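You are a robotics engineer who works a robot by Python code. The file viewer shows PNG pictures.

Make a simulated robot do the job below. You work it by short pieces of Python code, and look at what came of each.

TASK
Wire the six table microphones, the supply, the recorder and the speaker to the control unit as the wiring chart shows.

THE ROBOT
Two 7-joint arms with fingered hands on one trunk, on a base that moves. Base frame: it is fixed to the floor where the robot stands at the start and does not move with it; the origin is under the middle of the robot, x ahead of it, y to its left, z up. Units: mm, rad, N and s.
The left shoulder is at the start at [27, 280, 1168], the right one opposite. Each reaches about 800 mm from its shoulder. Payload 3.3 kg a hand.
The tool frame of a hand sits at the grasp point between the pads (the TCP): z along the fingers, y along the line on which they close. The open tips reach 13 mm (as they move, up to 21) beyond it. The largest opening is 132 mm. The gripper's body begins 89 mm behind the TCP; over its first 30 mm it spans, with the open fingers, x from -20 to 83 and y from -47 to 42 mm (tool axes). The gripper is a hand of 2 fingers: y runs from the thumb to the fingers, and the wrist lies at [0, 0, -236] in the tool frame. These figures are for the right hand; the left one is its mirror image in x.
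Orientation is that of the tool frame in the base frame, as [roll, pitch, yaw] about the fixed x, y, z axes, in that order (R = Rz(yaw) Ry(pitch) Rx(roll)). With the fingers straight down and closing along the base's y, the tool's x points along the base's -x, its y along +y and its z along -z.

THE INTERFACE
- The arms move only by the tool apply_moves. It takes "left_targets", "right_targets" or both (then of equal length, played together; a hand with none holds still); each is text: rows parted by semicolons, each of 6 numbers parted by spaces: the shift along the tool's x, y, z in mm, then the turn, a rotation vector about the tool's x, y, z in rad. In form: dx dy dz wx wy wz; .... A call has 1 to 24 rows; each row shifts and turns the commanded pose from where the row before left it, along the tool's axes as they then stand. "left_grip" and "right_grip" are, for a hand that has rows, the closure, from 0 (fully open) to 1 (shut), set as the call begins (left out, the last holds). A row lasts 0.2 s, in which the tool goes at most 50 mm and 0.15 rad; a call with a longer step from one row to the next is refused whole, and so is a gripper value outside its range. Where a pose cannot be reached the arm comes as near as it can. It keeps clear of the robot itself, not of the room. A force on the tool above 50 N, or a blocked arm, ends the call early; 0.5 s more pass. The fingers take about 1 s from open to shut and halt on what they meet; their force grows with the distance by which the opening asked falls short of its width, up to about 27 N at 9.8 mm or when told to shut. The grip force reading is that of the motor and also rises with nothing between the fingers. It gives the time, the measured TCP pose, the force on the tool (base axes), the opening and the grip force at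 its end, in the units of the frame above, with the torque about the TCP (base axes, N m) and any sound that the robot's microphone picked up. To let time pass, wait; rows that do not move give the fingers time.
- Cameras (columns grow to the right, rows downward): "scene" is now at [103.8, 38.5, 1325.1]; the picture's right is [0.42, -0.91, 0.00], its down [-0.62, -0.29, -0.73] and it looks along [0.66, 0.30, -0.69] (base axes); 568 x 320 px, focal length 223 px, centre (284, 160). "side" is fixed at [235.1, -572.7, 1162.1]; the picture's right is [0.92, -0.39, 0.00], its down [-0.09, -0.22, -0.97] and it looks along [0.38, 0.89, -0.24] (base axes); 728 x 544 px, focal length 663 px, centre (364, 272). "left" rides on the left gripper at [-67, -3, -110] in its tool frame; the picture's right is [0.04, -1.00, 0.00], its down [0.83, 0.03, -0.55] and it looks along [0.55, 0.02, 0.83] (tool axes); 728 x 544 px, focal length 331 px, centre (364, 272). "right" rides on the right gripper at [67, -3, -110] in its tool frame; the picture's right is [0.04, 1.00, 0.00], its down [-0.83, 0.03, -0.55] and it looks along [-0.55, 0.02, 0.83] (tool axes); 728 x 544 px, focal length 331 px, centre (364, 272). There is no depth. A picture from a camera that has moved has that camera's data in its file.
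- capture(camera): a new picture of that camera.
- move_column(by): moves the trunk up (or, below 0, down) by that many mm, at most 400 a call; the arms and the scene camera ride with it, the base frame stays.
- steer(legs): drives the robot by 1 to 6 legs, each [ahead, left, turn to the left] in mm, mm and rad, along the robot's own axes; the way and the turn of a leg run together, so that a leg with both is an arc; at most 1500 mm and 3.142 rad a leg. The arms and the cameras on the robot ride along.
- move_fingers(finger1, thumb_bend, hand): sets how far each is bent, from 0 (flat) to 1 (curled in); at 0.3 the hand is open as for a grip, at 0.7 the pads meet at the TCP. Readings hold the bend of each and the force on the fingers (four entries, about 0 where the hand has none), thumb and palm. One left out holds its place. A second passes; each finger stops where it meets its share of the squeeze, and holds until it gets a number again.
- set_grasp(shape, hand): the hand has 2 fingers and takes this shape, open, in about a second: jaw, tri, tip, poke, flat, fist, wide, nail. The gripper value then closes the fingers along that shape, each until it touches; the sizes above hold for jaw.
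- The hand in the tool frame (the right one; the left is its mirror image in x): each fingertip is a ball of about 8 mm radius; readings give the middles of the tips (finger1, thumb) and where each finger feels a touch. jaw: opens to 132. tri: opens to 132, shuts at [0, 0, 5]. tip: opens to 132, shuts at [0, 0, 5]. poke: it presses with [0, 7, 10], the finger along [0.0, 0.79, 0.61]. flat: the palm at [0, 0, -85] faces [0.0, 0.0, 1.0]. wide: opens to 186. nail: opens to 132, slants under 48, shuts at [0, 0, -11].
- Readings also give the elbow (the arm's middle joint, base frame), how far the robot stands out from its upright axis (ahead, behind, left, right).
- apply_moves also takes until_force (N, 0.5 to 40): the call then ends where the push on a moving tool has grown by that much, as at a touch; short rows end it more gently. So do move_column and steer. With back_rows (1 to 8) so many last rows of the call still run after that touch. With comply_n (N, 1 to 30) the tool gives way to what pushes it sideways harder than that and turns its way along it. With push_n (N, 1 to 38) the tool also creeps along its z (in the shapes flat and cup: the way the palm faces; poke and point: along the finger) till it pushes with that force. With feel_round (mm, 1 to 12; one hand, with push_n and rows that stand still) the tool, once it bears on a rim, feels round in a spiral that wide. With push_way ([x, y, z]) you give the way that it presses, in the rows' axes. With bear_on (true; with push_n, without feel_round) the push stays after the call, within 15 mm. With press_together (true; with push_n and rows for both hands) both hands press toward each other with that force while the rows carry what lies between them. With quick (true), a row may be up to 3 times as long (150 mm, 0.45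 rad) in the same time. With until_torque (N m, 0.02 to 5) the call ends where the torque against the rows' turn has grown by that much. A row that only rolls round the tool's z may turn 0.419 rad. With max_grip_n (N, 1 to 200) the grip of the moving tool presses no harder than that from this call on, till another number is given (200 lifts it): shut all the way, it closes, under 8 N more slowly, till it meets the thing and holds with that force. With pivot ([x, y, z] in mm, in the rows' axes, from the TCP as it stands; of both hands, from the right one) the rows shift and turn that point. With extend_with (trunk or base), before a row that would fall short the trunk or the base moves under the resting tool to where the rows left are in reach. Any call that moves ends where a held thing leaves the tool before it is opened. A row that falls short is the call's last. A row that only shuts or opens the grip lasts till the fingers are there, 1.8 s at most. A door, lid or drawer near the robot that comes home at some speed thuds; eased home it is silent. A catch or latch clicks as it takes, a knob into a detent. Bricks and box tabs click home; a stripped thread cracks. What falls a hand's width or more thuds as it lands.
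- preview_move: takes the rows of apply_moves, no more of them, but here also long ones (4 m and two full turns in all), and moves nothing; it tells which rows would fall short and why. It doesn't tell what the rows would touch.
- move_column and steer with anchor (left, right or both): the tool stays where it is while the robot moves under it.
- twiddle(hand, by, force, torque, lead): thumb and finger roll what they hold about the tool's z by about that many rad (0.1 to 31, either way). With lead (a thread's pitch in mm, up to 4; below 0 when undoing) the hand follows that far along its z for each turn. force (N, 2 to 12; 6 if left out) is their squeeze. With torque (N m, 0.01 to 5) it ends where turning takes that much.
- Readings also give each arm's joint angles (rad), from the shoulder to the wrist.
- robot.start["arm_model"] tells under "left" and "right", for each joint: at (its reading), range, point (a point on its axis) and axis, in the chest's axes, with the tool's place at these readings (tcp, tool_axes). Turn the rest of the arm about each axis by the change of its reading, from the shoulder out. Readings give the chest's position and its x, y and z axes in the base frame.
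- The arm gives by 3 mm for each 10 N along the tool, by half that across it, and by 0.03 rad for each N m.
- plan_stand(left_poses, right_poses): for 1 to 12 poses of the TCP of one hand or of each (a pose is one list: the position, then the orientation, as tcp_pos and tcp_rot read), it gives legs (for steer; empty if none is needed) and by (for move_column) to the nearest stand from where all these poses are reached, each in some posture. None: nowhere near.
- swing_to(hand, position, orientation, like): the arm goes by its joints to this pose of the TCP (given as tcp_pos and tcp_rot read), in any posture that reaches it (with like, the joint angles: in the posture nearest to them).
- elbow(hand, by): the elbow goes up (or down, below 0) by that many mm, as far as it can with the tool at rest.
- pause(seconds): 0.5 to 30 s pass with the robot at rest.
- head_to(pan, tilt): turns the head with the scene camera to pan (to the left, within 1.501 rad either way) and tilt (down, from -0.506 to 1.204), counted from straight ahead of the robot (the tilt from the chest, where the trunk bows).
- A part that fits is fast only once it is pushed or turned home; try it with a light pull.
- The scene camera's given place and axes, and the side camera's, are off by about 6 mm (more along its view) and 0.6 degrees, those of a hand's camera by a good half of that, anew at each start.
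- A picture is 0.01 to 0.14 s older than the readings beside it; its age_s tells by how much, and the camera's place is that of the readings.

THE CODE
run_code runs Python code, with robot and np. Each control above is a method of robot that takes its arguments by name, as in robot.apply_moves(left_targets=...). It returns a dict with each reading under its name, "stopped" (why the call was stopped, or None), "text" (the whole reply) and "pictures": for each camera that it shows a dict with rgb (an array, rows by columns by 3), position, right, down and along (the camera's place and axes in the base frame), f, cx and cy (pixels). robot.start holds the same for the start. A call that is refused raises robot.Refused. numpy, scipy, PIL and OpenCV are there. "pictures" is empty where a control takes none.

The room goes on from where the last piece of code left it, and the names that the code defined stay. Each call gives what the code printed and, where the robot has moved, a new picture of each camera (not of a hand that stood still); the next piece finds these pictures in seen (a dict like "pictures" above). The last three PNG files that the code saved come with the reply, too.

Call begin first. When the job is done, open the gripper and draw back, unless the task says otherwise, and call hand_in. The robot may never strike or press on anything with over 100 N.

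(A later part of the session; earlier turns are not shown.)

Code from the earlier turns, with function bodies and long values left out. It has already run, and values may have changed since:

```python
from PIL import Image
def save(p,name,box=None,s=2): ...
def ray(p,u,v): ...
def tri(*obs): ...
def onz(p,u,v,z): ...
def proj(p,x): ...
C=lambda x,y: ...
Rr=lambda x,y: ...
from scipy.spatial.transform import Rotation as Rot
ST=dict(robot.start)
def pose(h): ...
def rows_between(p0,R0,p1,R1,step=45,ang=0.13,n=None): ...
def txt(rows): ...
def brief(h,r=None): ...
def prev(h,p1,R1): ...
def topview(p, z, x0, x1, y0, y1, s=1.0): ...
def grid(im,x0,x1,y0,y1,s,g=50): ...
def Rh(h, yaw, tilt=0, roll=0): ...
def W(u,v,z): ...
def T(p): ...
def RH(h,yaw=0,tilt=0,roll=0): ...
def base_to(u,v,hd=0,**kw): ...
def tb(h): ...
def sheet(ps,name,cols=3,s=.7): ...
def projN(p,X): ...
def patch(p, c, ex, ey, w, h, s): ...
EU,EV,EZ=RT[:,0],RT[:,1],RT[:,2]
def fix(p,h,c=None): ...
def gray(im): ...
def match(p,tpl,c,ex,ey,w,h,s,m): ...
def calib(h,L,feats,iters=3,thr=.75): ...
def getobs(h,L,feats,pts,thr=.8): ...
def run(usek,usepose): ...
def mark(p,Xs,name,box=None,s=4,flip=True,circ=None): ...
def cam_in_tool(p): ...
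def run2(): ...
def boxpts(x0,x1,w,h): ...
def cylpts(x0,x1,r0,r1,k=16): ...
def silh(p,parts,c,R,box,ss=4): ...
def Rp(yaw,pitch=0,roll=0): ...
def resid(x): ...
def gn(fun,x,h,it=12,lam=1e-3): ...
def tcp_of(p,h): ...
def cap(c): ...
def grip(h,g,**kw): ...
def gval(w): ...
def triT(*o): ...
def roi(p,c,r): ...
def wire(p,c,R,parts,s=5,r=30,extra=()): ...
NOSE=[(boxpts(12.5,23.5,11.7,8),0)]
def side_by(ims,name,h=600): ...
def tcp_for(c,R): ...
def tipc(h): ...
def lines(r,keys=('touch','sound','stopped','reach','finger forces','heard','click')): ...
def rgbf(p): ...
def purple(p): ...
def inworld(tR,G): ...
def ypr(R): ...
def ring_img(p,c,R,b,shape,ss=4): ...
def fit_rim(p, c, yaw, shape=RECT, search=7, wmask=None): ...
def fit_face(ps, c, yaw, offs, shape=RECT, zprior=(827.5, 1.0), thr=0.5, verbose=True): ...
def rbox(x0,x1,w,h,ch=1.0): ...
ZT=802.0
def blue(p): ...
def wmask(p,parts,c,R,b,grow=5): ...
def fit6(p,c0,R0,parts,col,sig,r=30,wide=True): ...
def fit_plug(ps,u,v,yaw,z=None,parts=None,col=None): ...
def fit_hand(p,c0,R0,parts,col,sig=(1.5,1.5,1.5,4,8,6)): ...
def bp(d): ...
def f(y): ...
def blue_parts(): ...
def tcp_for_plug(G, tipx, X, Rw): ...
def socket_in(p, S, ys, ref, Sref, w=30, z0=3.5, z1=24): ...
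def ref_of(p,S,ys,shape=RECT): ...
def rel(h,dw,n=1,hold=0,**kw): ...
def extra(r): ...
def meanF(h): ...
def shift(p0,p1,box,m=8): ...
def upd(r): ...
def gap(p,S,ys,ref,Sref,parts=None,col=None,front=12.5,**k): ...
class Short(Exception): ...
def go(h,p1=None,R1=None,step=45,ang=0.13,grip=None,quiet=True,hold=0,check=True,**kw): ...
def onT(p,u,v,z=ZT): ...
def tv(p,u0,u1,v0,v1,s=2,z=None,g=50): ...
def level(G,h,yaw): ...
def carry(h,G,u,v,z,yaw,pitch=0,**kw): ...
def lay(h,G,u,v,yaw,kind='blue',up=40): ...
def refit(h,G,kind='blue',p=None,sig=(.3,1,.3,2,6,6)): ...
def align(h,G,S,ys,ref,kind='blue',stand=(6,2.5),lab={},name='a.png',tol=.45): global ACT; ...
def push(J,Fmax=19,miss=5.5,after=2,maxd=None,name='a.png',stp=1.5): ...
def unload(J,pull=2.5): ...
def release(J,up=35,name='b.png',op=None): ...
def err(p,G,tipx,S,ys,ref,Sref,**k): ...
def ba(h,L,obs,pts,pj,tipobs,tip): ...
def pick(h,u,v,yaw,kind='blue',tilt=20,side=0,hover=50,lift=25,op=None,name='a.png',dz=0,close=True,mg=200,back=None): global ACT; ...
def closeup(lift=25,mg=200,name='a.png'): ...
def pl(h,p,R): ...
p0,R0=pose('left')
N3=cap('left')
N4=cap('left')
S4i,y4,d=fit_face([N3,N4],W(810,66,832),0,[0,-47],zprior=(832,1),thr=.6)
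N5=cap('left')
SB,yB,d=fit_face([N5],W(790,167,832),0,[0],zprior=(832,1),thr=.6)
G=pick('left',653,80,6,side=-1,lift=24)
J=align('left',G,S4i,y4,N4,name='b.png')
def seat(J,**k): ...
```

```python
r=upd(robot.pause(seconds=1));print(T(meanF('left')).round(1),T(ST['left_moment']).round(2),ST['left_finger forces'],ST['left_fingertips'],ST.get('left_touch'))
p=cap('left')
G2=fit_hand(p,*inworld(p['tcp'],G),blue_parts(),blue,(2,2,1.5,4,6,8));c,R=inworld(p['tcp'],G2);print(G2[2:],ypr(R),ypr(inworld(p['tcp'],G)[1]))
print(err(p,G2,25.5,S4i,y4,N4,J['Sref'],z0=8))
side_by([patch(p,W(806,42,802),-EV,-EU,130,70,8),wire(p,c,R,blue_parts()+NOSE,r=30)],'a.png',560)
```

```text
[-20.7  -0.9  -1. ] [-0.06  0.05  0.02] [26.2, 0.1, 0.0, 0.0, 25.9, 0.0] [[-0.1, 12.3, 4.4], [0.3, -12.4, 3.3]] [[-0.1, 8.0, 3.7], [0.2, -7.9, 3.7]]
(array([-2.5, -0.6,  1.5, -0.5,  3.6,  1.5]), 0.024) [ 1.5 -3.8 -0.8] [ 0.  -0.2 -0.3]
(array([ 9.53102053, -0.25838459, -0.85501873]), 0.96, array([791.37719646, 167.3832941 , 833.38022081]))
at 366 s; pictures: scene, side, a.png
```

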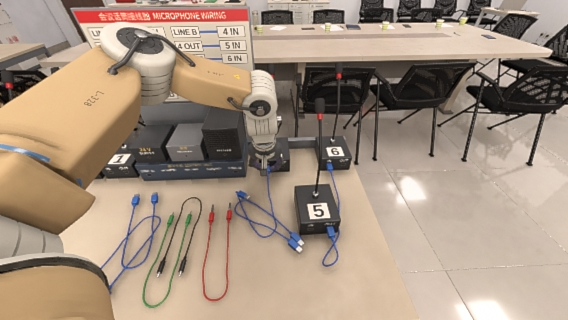

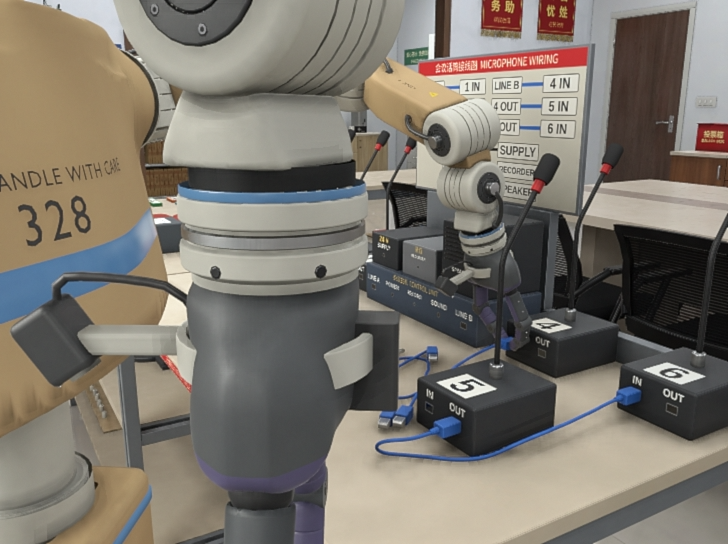

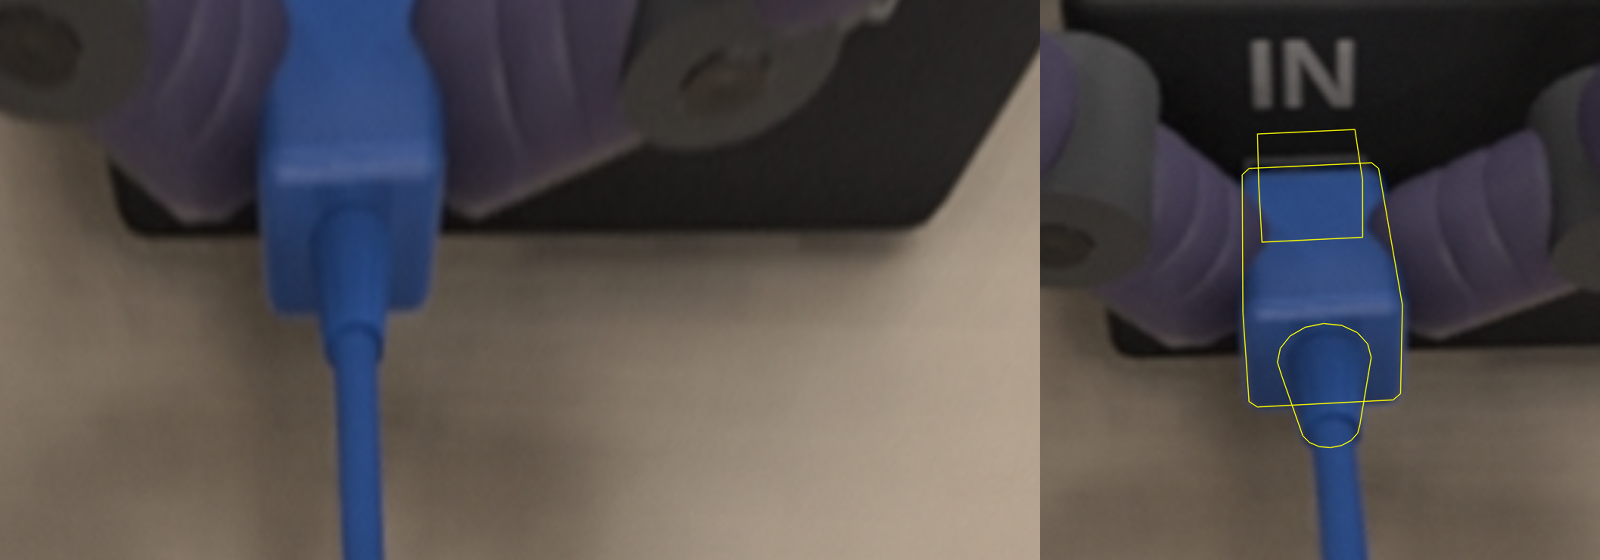

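```python
print(push(J,Fmax=28))
```

```text
12.3:[-24, -1, -1] 13.3:[-26, -1, -1] 13.5:[-26, -1, -2] 13.1:[-28, -1, -2]
end: force snap False
(False, 'force')
at 370 s; pictures: scene, side, a.png
```

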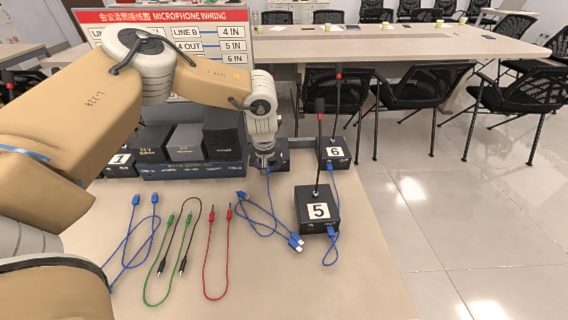

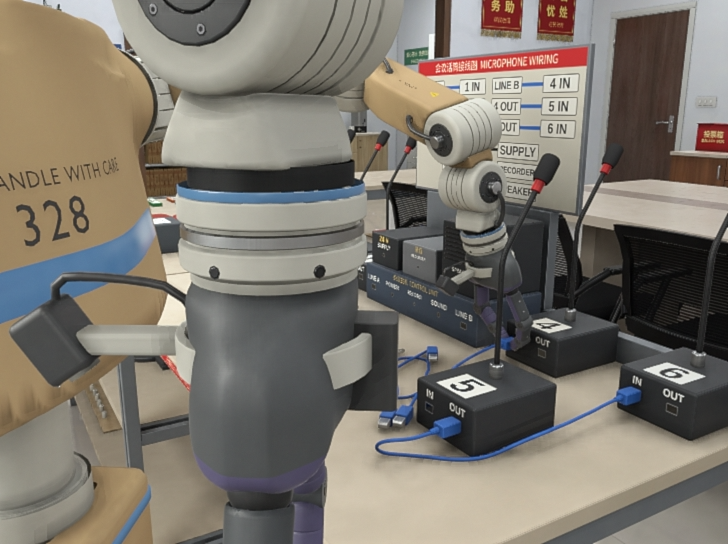

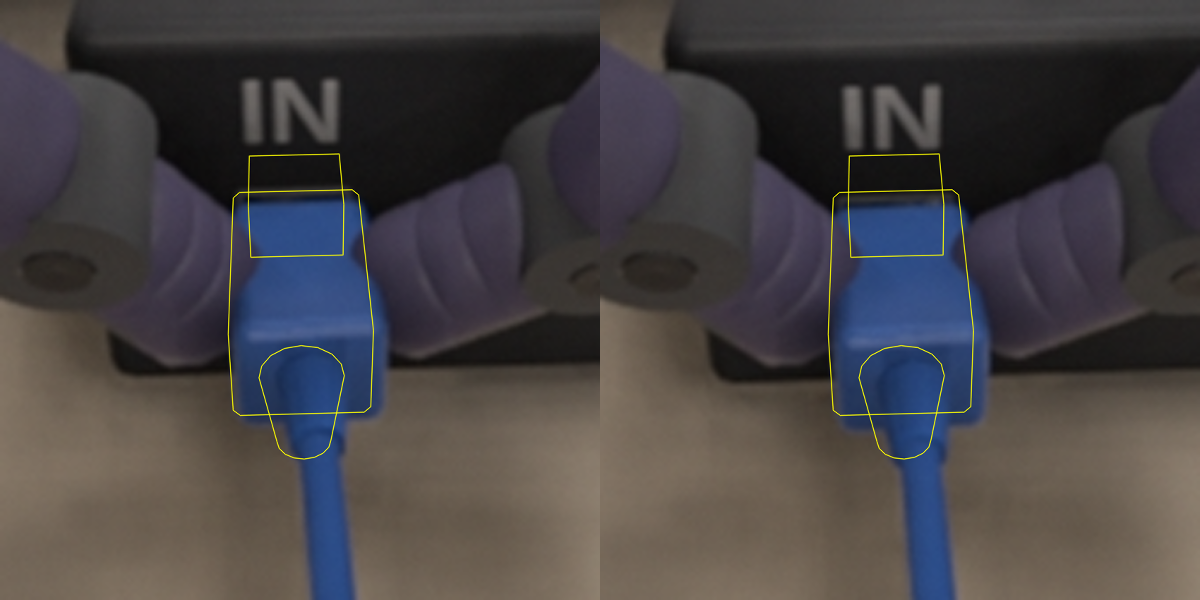

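```python
Rs=Rp(y4);h='left'
def st(d,tag=''):
    r=rel(h,Rs@np.array(d,float),1,3);F=Rs.T@meanF(h);print(tag,d,F.round(1),(Rs.T@np.array(ST[h+'_moment'])).round(2),r.get('heard',''));return r.get('heard')
st([-2.5,0,0]);st([-2,0,0])
got=False
for d in [(0,0,-1),(0,0,-1),(0,0,-1),(0,0,1.5),(0,0,1.5),(0,1,0),(0,1,0),(0,-2,0),(0,-1,0),(0,-1,0),(0,2,0),(0,0,1),(0,0,1),(0,0,-2)]:
    if st(d): got=True;break
p=cap(h);print(got);side_by(J['ims'][-1:]+[wire(p,*inworld(p['tcp'],G),blue_parts()+NOSE,r=35)],'a.png')
```

```text
[-2.5, 0, 0] [-25.1  -0.9  -2.6] [-0.02  0.11 -0.03] 
   HEARD snap t 371.9
 [-2, 0, 0] [-15.    0.1  -1. ] [-0.02 -0.02 -0.03] snap
 (0, 0, -1) [-8.3 -0.1 -0.2] [ 0.01  0.03 -0.02] 
 (0, 0, -1) [-8.2 -0.4 -0.1] [-0.03  0.02 -0.01] 
 (0, 0, -1) [-8.4 -0.2  1.3] [-0.03 -0.01 -0.01] 
 (0, 0, 1.5) [-8.5  0.6 -1. ] [ 0.01  0.03 -0.03] 
 (0, 0, 1.5) [-8.5  1.2 -3.3] [-0.01  0.04 -0.01] 
 (0, 1, 0) [-8.3 -0.7 -3.7] [-0.01  0.01 -0.02] 
 (0, 1, 0) [-5.9 -2.2 -3.9] [-0.06  0.03 -0.07] 
 (0, -2, 0) [-7.5  0.2 -2.4] [-0.03  0.02 -0.04] 
 (0, -1, 0) [-6.3  1.6 -3.5] [-0.01  0.02 -0.05] 
 (0, -1, 0) [-6.4  1.9 -3. ] [-0.02  0.01 -0.04] 
 (0, 2, 0) [-5.8 -0.4 -2.1] [-0.03  0.02 -0.05] 
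 (0, 0, 1) [-5.1 -1.2 -3.8] [-0.    0.04 -0.03] 
 (0, 0, 1) [-4.9 -1.2 -5.7] [-0.05 -0.01 -0.03] 
 (0, 0, -2) [-5.3 -0.3 -2.7] [-0.03  0.03 -0.02] 
False
at 384 s; pictures: scene, left, side, a.png
```

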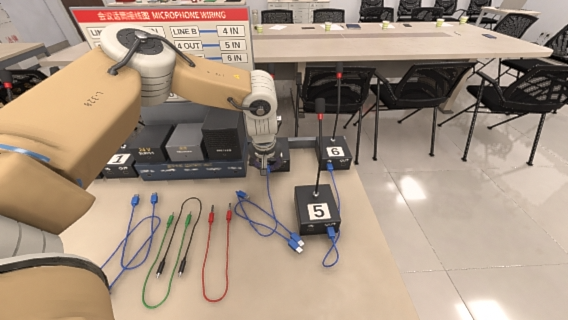

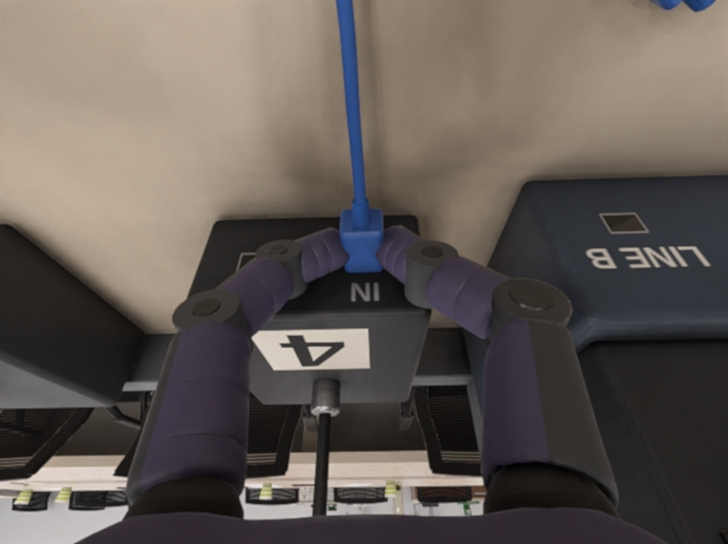

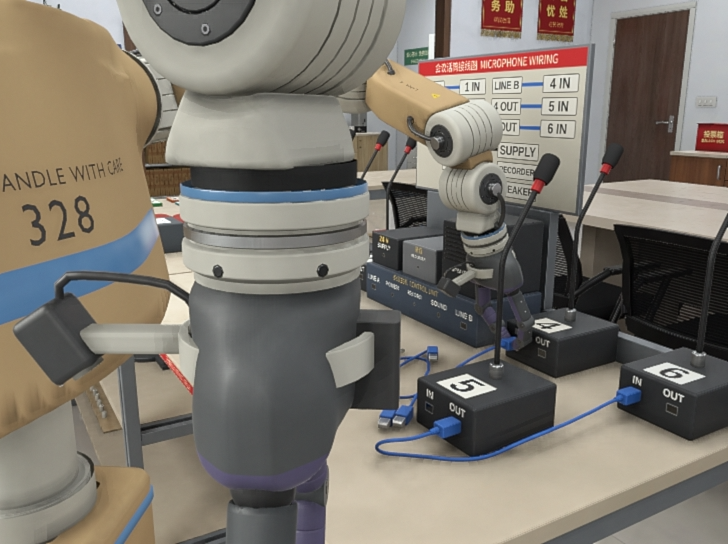

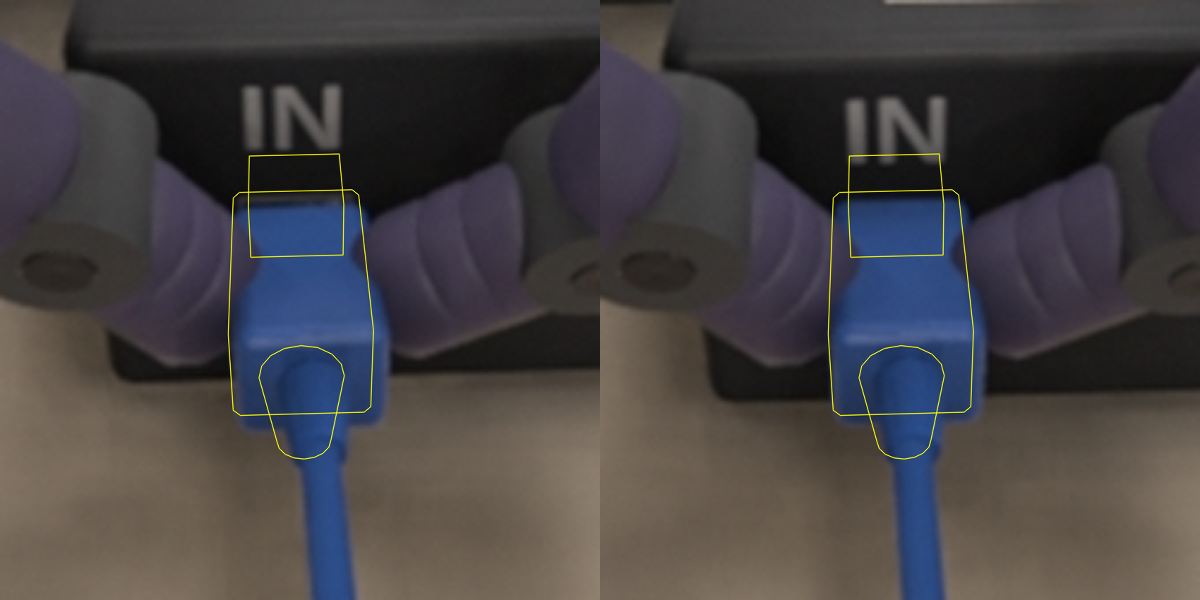

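```python
st([1,0,-1]);st([1.5,0,-.5]);st([1.5,0,0])
unload(J);release(J)
go('left',W(700,100,900),RH('left',0,10),hold=2)
go('left',W(600,90,900),RH('left',0,0),hold=3,grip=0.0)
p=cap('left');Image.fromarray(tv(p,440,800,-120,260,3,806,50)).save('a.png')
```

```text
[1, 0, -1] [-7.7  0.9 -2.1] [-0.02  0.02 -0.04] 
 [1.5, 0, -0.5] [-12.9   0.5  -0.4] [ 0.03  0.04 -0.04] 
 [1.5, 0, 0] [-16.1   0.6  -1.2] [-0.01  0.07 -0.02] 
unload [[-16, 1, -1], [-13, 2, 0], [-5, 0, 0], [-3, 0, 0], [-2, 0, 1], [0, -1, 1], [2, -1, 0], [3, -1, 0]]
gap (np.float64(-1.0), array([ 1. ,  0. ,  0. ,  0. ,  0. , -0.5]), 0.97, 0.064)
at 399 s; pictures: scene, left, side, b.png, a.png
```

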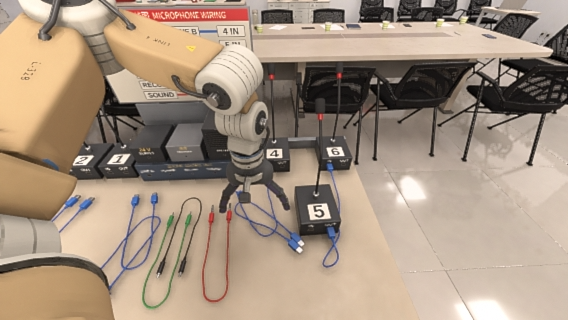

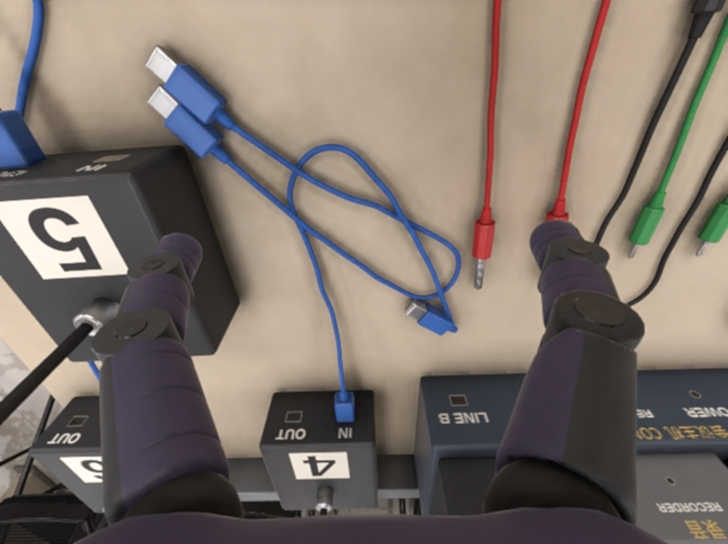

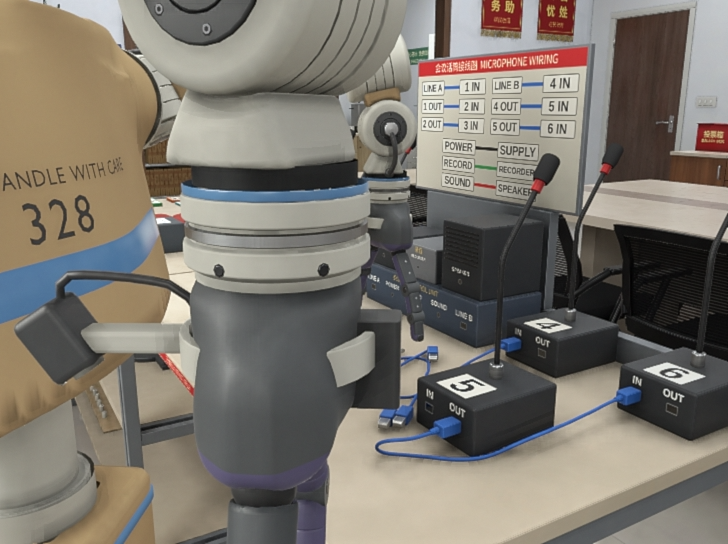

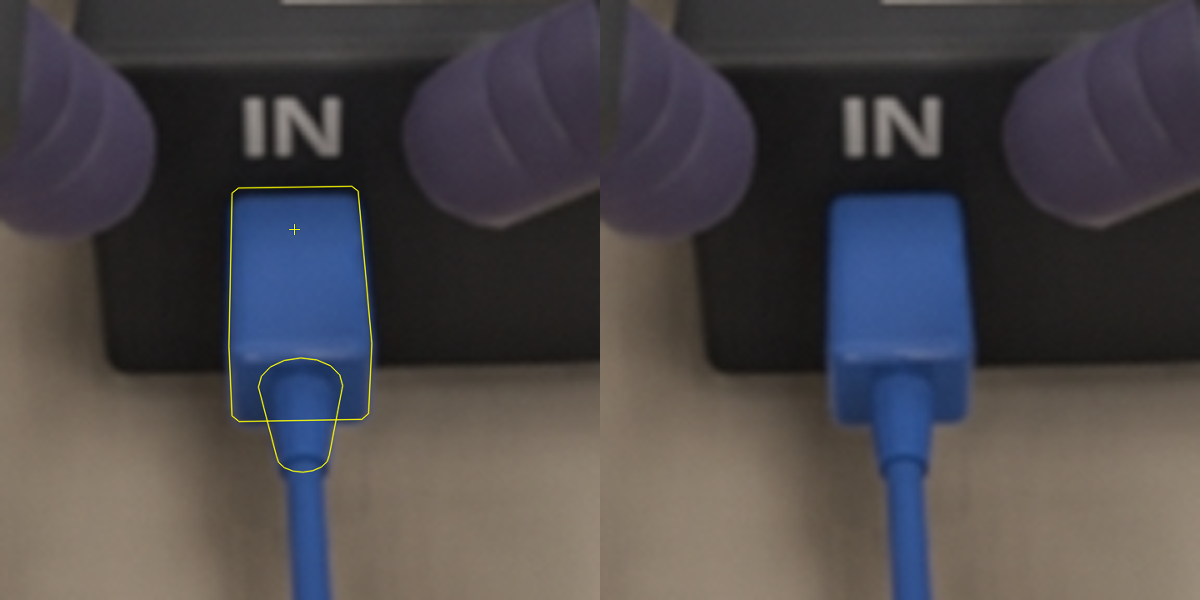

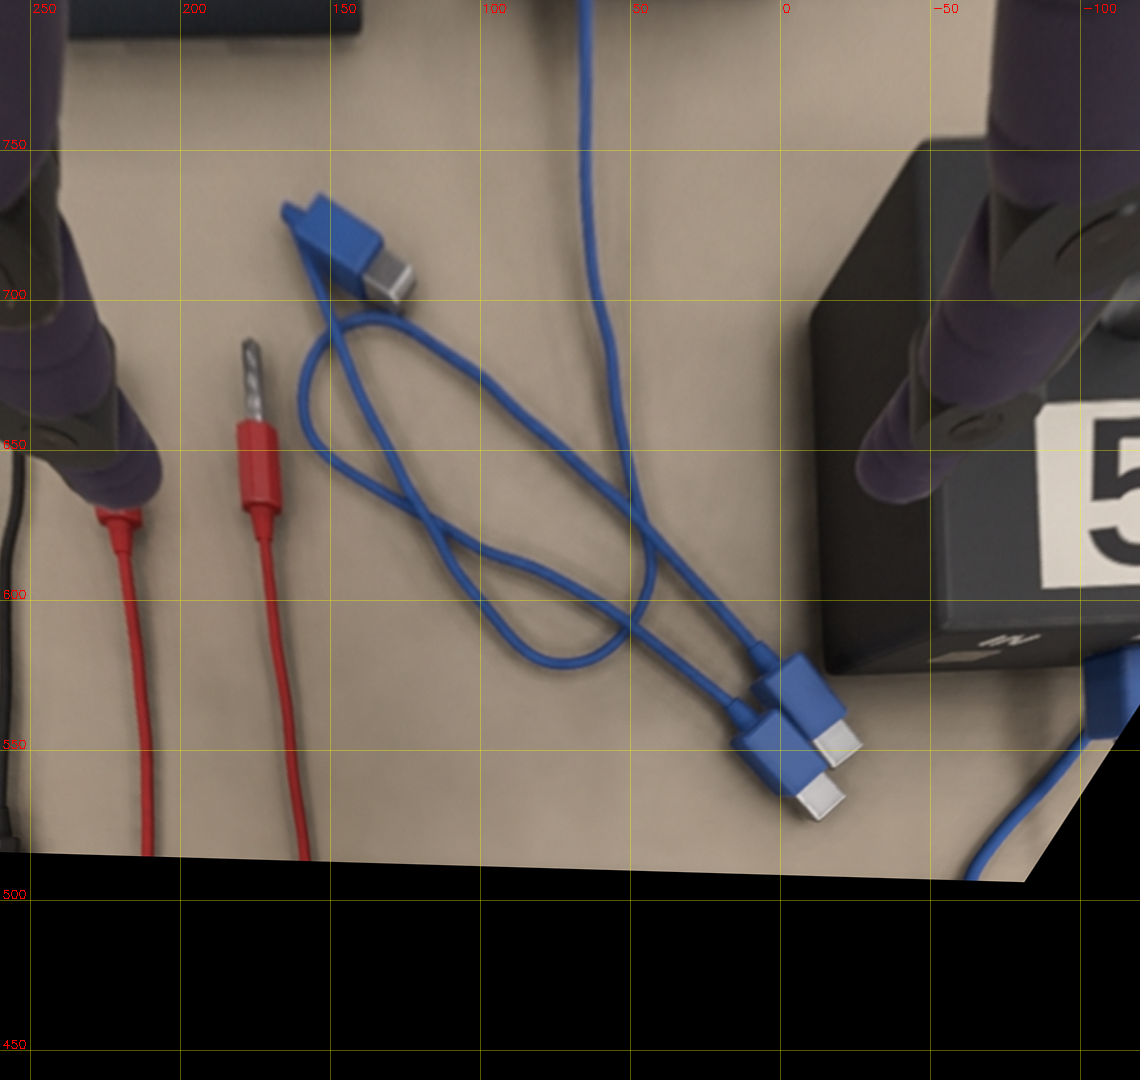

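```python
go('left',W(690,140,870),RH('left',0,0),hold=3,grip=gval(90));Q1=cap('left')
go('left',W(700,135,880),RH('left',-50,15),hold=3);Q2=cap('left')
go('left',W(700,135,880),RH('left',-115,15),hold=3);Q3=cap('left')
side_by([mark(p,[],None,roi(p,W(712,145,808),45),5) for p in(Q1,Q2,Q3)],'a.png',560)
```

```text
at 406 s; pictures: scene, left, side, a.png
```

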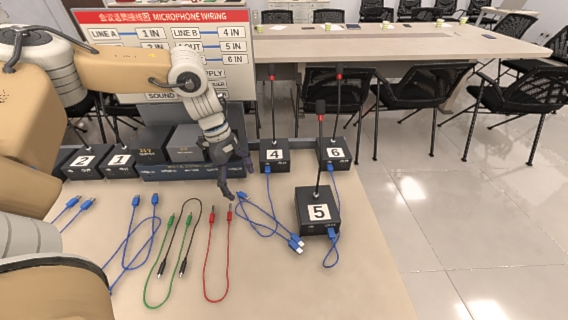

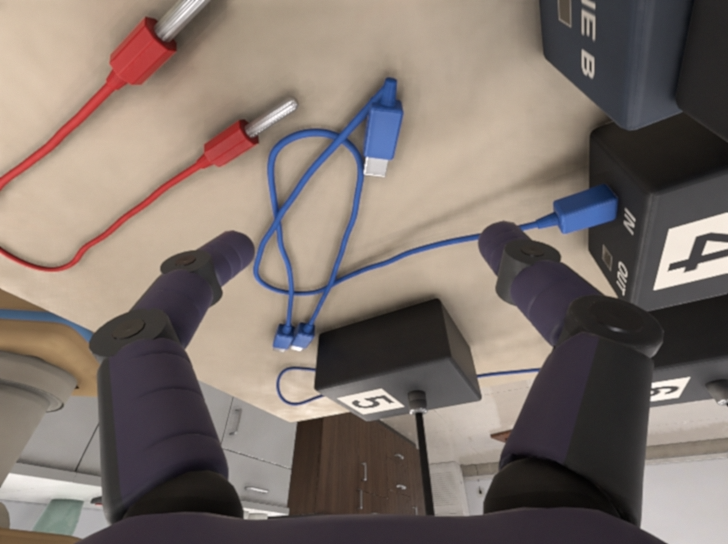

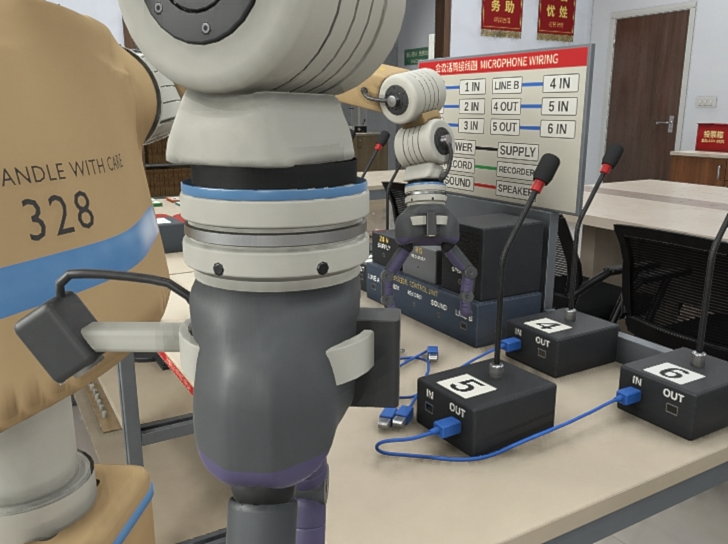

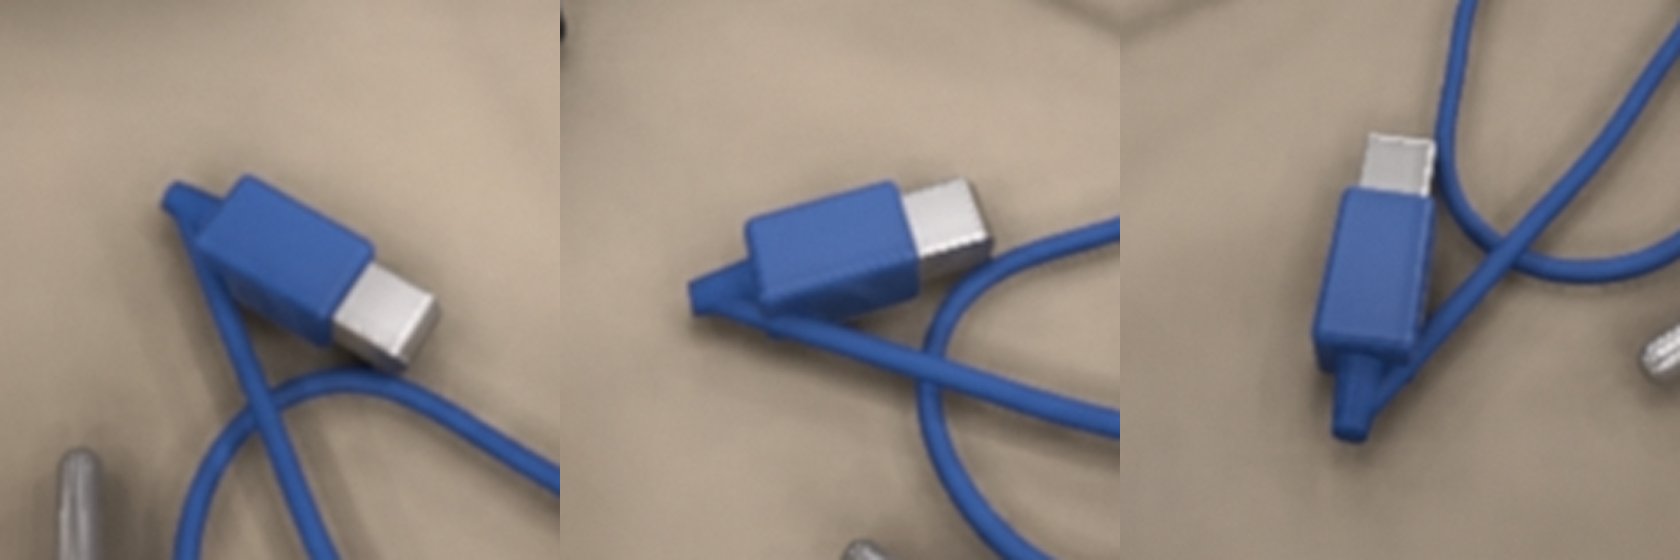

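```python
xs=[fit_plug([p],718,147,-125) for p in(Q1,Q2,Q3)];print(xs)
x=np.mean([a[0] for a in xs],0)
def press_on(h,u,v,yaw_hand,ztop=ZT+12,tilt=0):
    R=RH(h,yaw_hand,tilt)
    go(h,tcp_for(W(u,v,ztop+8+45),R),R,grip=.985,hold=5,step=30)
    go(h,tcp_for(W(u,v,ztop+8+8),R),R,hold=3,step=15)
    go(h,tcp_for(W(u,v,ztop+8+6),R),R,hold=2)
    return cap(h)
p=press_on('left',x[0],x[1],x[2]+90)
print(T(tipc('left')).round(1),ST['left_fingertips'])
side_by([wire(p,W(x[0],x[1],808),Rp(x[2]),blue_parts()+NOSE,r=45)],'a.png',700)
```

```text
[(array([ 715.51,  145.09, -122.5 ,  808.  ]), 0.093), (array([ 714.58,  143.48, -122.7 ,  808.  ]), 0.09), (array([ 715.01,  144.21, -123.  ,  808.  ]), 0.1)]
[715.2 143.2 827.8] [[0.3, 3.8, 5.4], [0.0, -6.3, 4.1]]
at 412 s; pictures: scene, left, side, a.png
```

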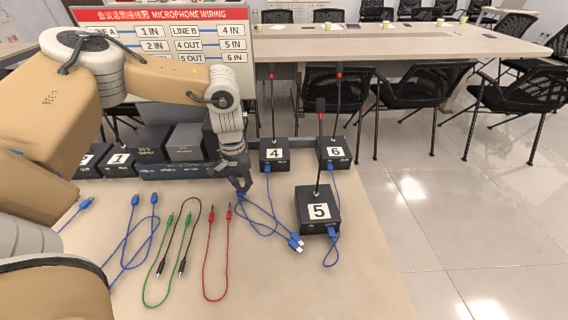

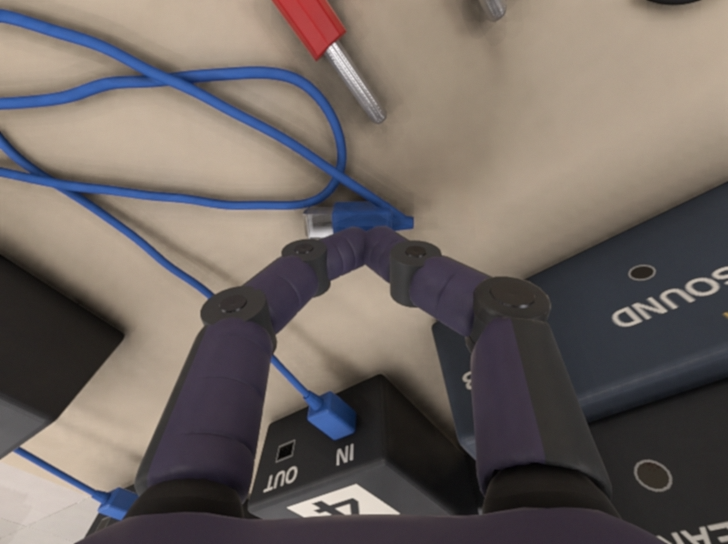

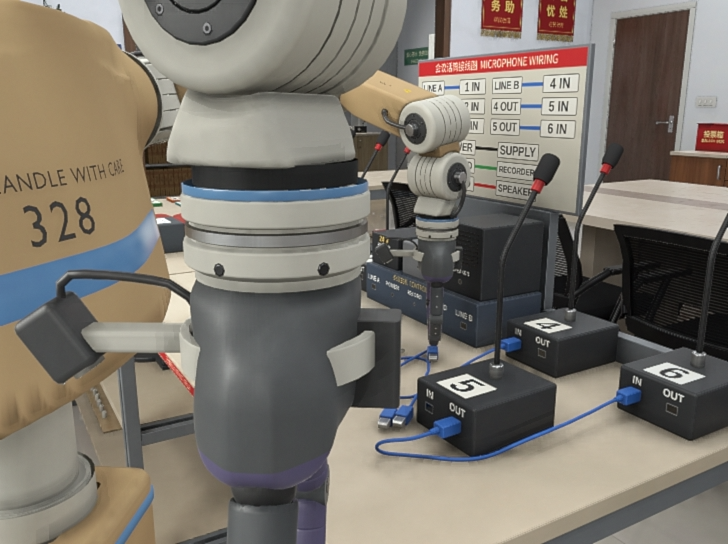

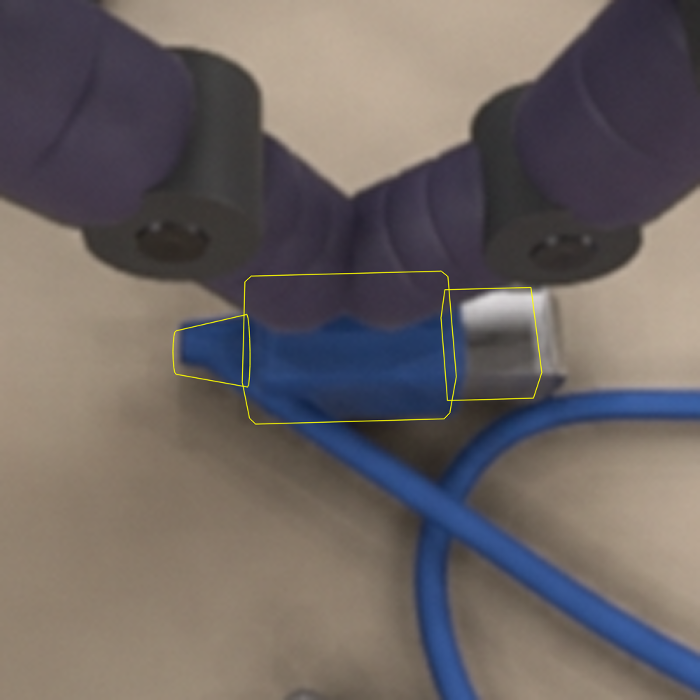

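```python
grip('left',.94);grip('left',.977);upd(robot.pause(seconds=.5));print(ST['left_fingertips'],ST['left_opening'])
rel('left',Rp(x[2])[:,0]*1.2,1,1)
r=rel('left',[0,0,-10],n=5,until_force=2.5);print(T(tipc('left')).round(1),bool(r['stopped']),ST.get('left_touch'))
def slide(h,du,dv,dyaw,N=5,n=None):
    p0,R0=pose(h);R1=Rot.from_euler('z',dyaw,degrees=True).as_matrix()@R0
    rows=[np.zeros(6)]*3+rows_between(p0,R0,p0+W(du,dv,0),R1,step=4,ang=.09,n=n)
    for i in range(0,len(rows),24):
        r=upd(robot.apply_moves(**{h+'_targets':txt(rows[i:i+24])},push_n=N))
    print(T(tipc(h)).round(1),T(meanF(h)).round(1),ST[h+'_finger forces'],r['stopped'],extra(r))
slide('left',0,0,60)
p=cap('left');side_by([mark(p,[],None,roi(p,tipc('left'),50),5)],'a.png',700)
```

```text
[[-0.6, 9.3, 5.0], [-0.1, -10.3, 3.5]] 3.4
[715.3 143.2 823.4] True [None, [1.6, -11.6, 14.0]]
[717.1 143.3 824. ] [1.2 1.4 6.5] [0.1, 0.0, 0.0, 0.0, 6.3, 0.1] None []
at 420 s; pictures: scene, left, side, a.png
```

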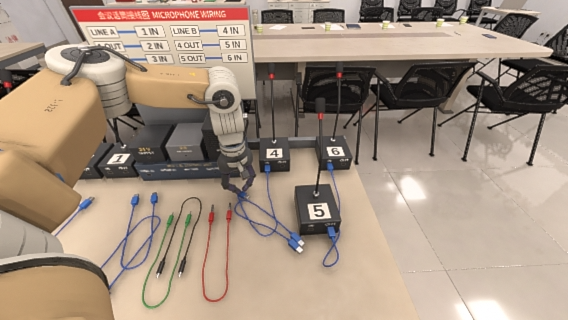

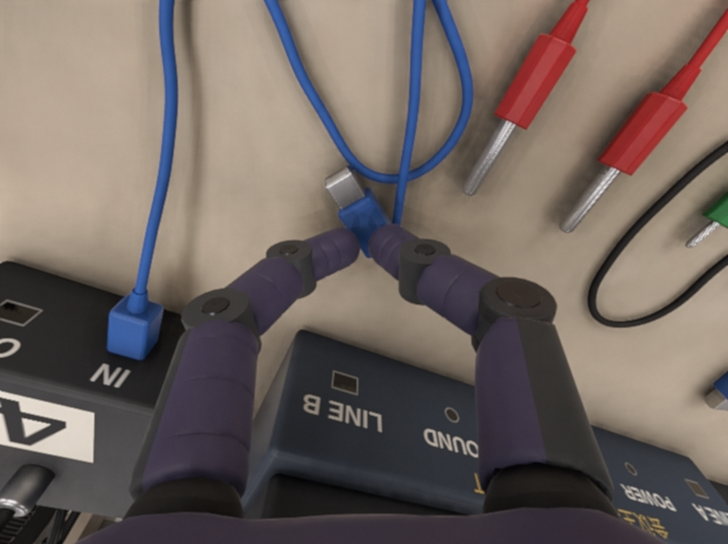

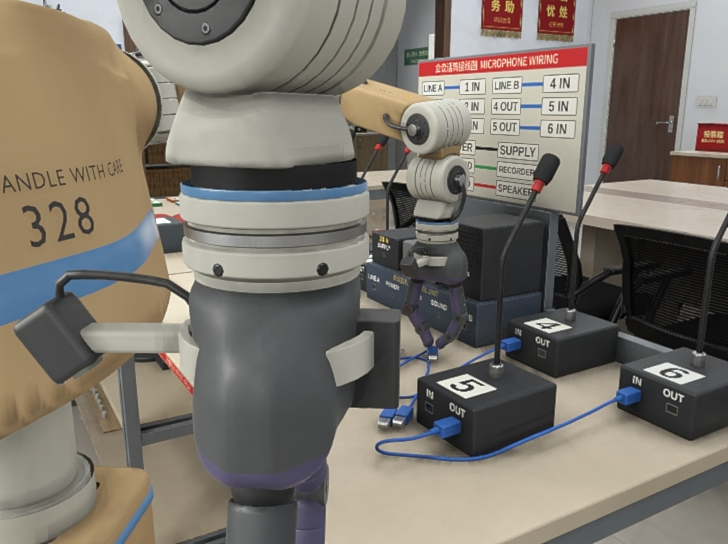

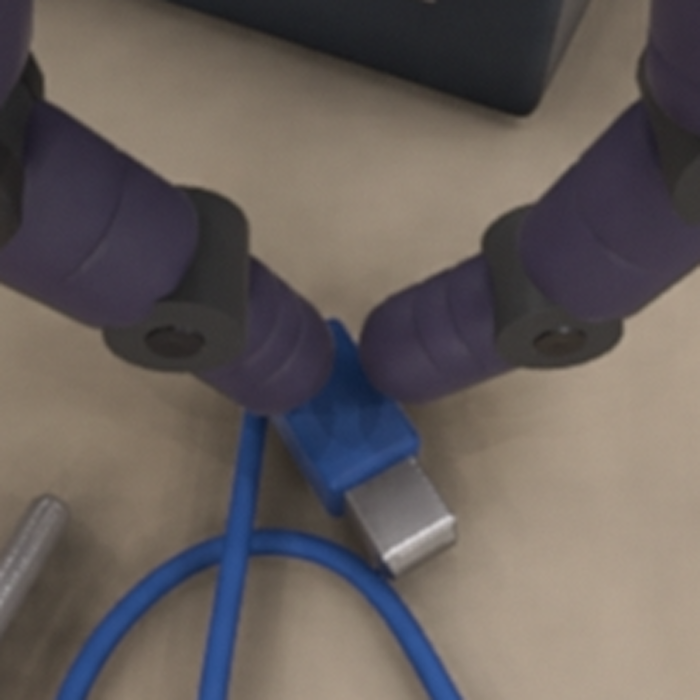

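```python
def lift_off(h,dz=8):
    for k in range(3):
        z0=pose(h)[0][2];r=rel(h,[0,0,dz],3,1)
        if not r['stopped']: break
        print('   (',r['stopped'][:70],')');dz=max(2,dz-(pose(h)[0][2]-z0))
lift_off('left')
R=RH('left',x[2]+90,0)
go('left',tcp_for(W(x[0],x[1],ZT+28)+Rp(x[2])[:,0]*1.2,R),R,hold=3)
p=cap('left');x2,e=fit_plug([p],x[0],x[1],x[2]);print(x2,e,T(tipc('left')).round(1))
def balance(h,N=6):
    r=rel(h,[0,0,-10],n=5,until_force=2.5)
    for k in range(8):
        upd(robot.apply_moves(**{h+'_targets':txt([np.zeros(6)]*5)},push_n=N))
        f=ST[h+'_finger forces'];print('ff',f[0],f[4],ST.get(h+'_touch'))
        if min(f[0],f[4])>.25*(f[0]+f[4]): return True
        s=.035 if f[4]>f[0] else -.035      # turn about tool x: +y side goes toward +z
        upd(robot.apply_moves(**{h+'_targets':txt([[0,0,0,s,0,0],np.zeros(6)])},pivot=[0,0,13]))
    return False
print(balance('left'))
```

```text
[ 715.66  144.24 -122.5   808.  ] 0.085 [713.9 145.5 828.7]
ff 2.5 4.1 [[-0.9, 8.1, 14.3], [-0.4, -12.1, 14.0]]
True
at 426 s; pictures: scene, left, side
```

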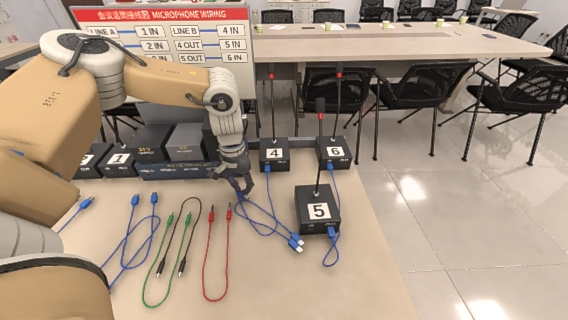

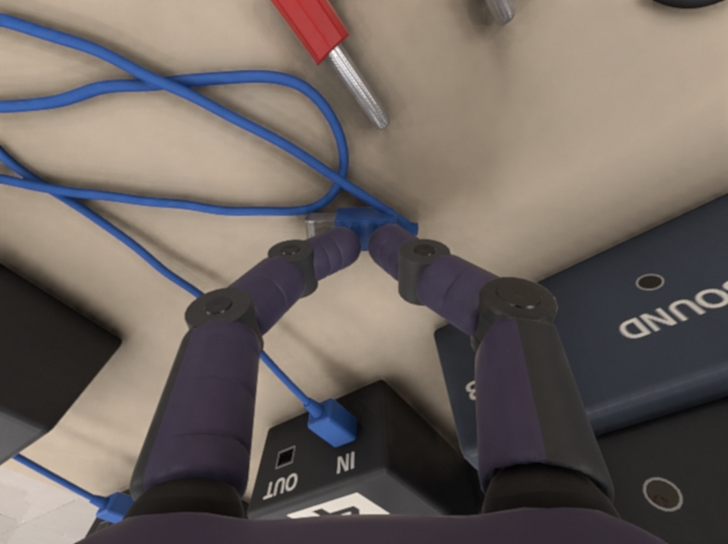

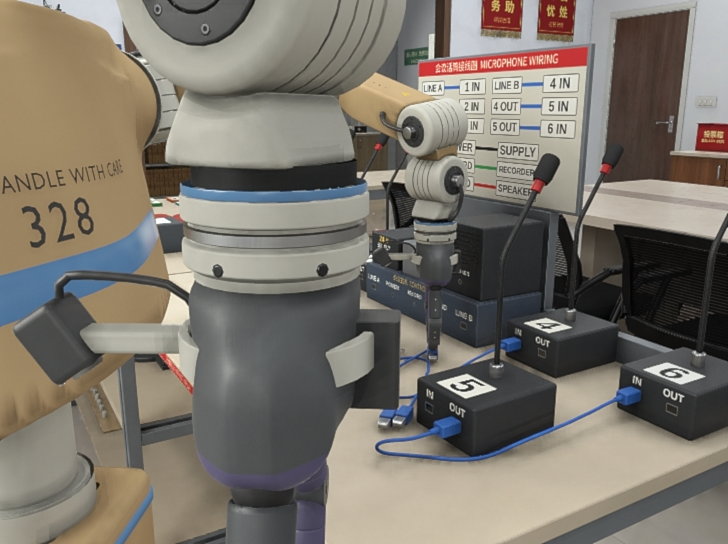

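```python
slide('left',0,0,45,N=7)
p=cap('left');side_by([mark(p,[],None,roi(p,tipc('left'),50),5)],'a.png',700)
```

```text
[713.8 142.6 823.6] [ 1.9 -0.6  9.5] [3.6, 0.0, 0.0, 0.1, 4.0, 0.0] None []
at 429 s; pictures: scene, left, side, a.png
```

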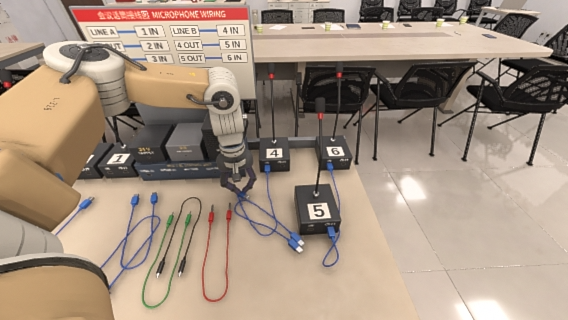

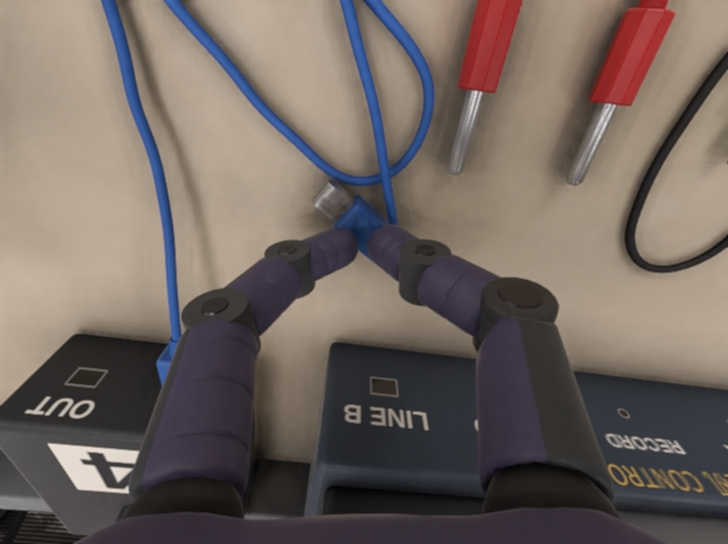

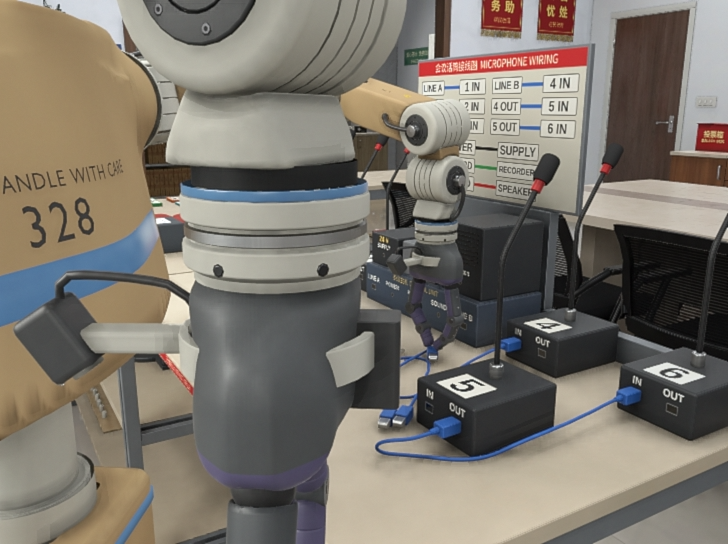

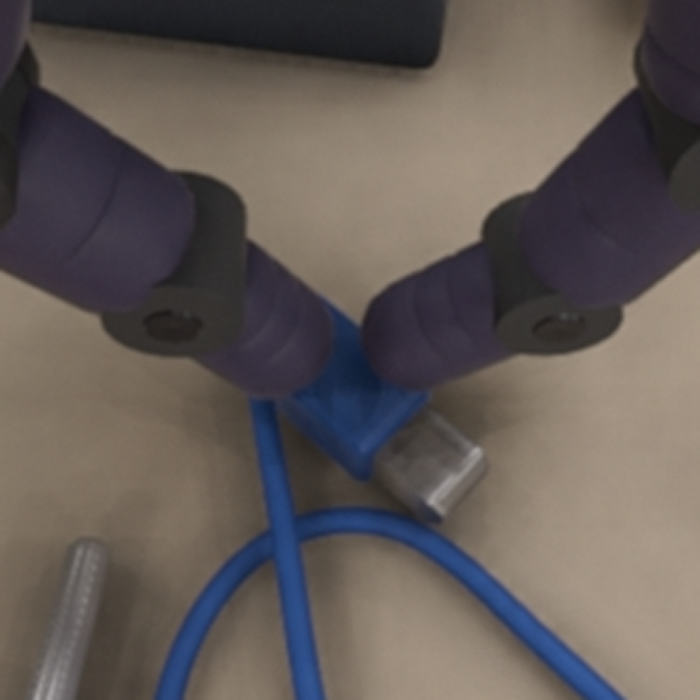

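```python
lift_off('left',25)
go('left',W(705,140,865),RH('left',-40,0),grip=gval(27),hold=4)
p=cap('left');x,e=fit_plug([p],715,144,-122);print(x,e)
a=Rp(x[2]);c=W(x[0],x[1],ZT+12)
t1=c+a@[19,-15.5,0];t2=c+a@[-8,17.5,0];d=T(t2-t1);yawh=np.degrees(np.arctan2(d[1],d[0]))-90;mid=(t1+t2)/2
R=RH('left',yawh,0);print(yawh,np.linalg.norm(d))
go('left',tcp_for(mid+[0,0,18],R),R,hold=3)
go('left',tcp_for(mid+[0,0,12],R),R,hold=2)
r=go('left',tcp_for(mid,R),R,step=2.5,until_force=2);print(T(tipc('left')).round(1),T(mid).round(1),r['stopped'],ST.get('left_touch'))
p=cap('left');side_by([mark(p,[],None,roi(p,tipc('left'),50),5)],'a.png',700)
```

```text
[ 713.99  143.94 -122.3   808.  ] 0.087
-83.01059313749965 42.63801121065566
[712.4 138.8 814.4] [711.9 138.8 814. ] None None
at 436 s; pictures: scene, left, side, a.png
```

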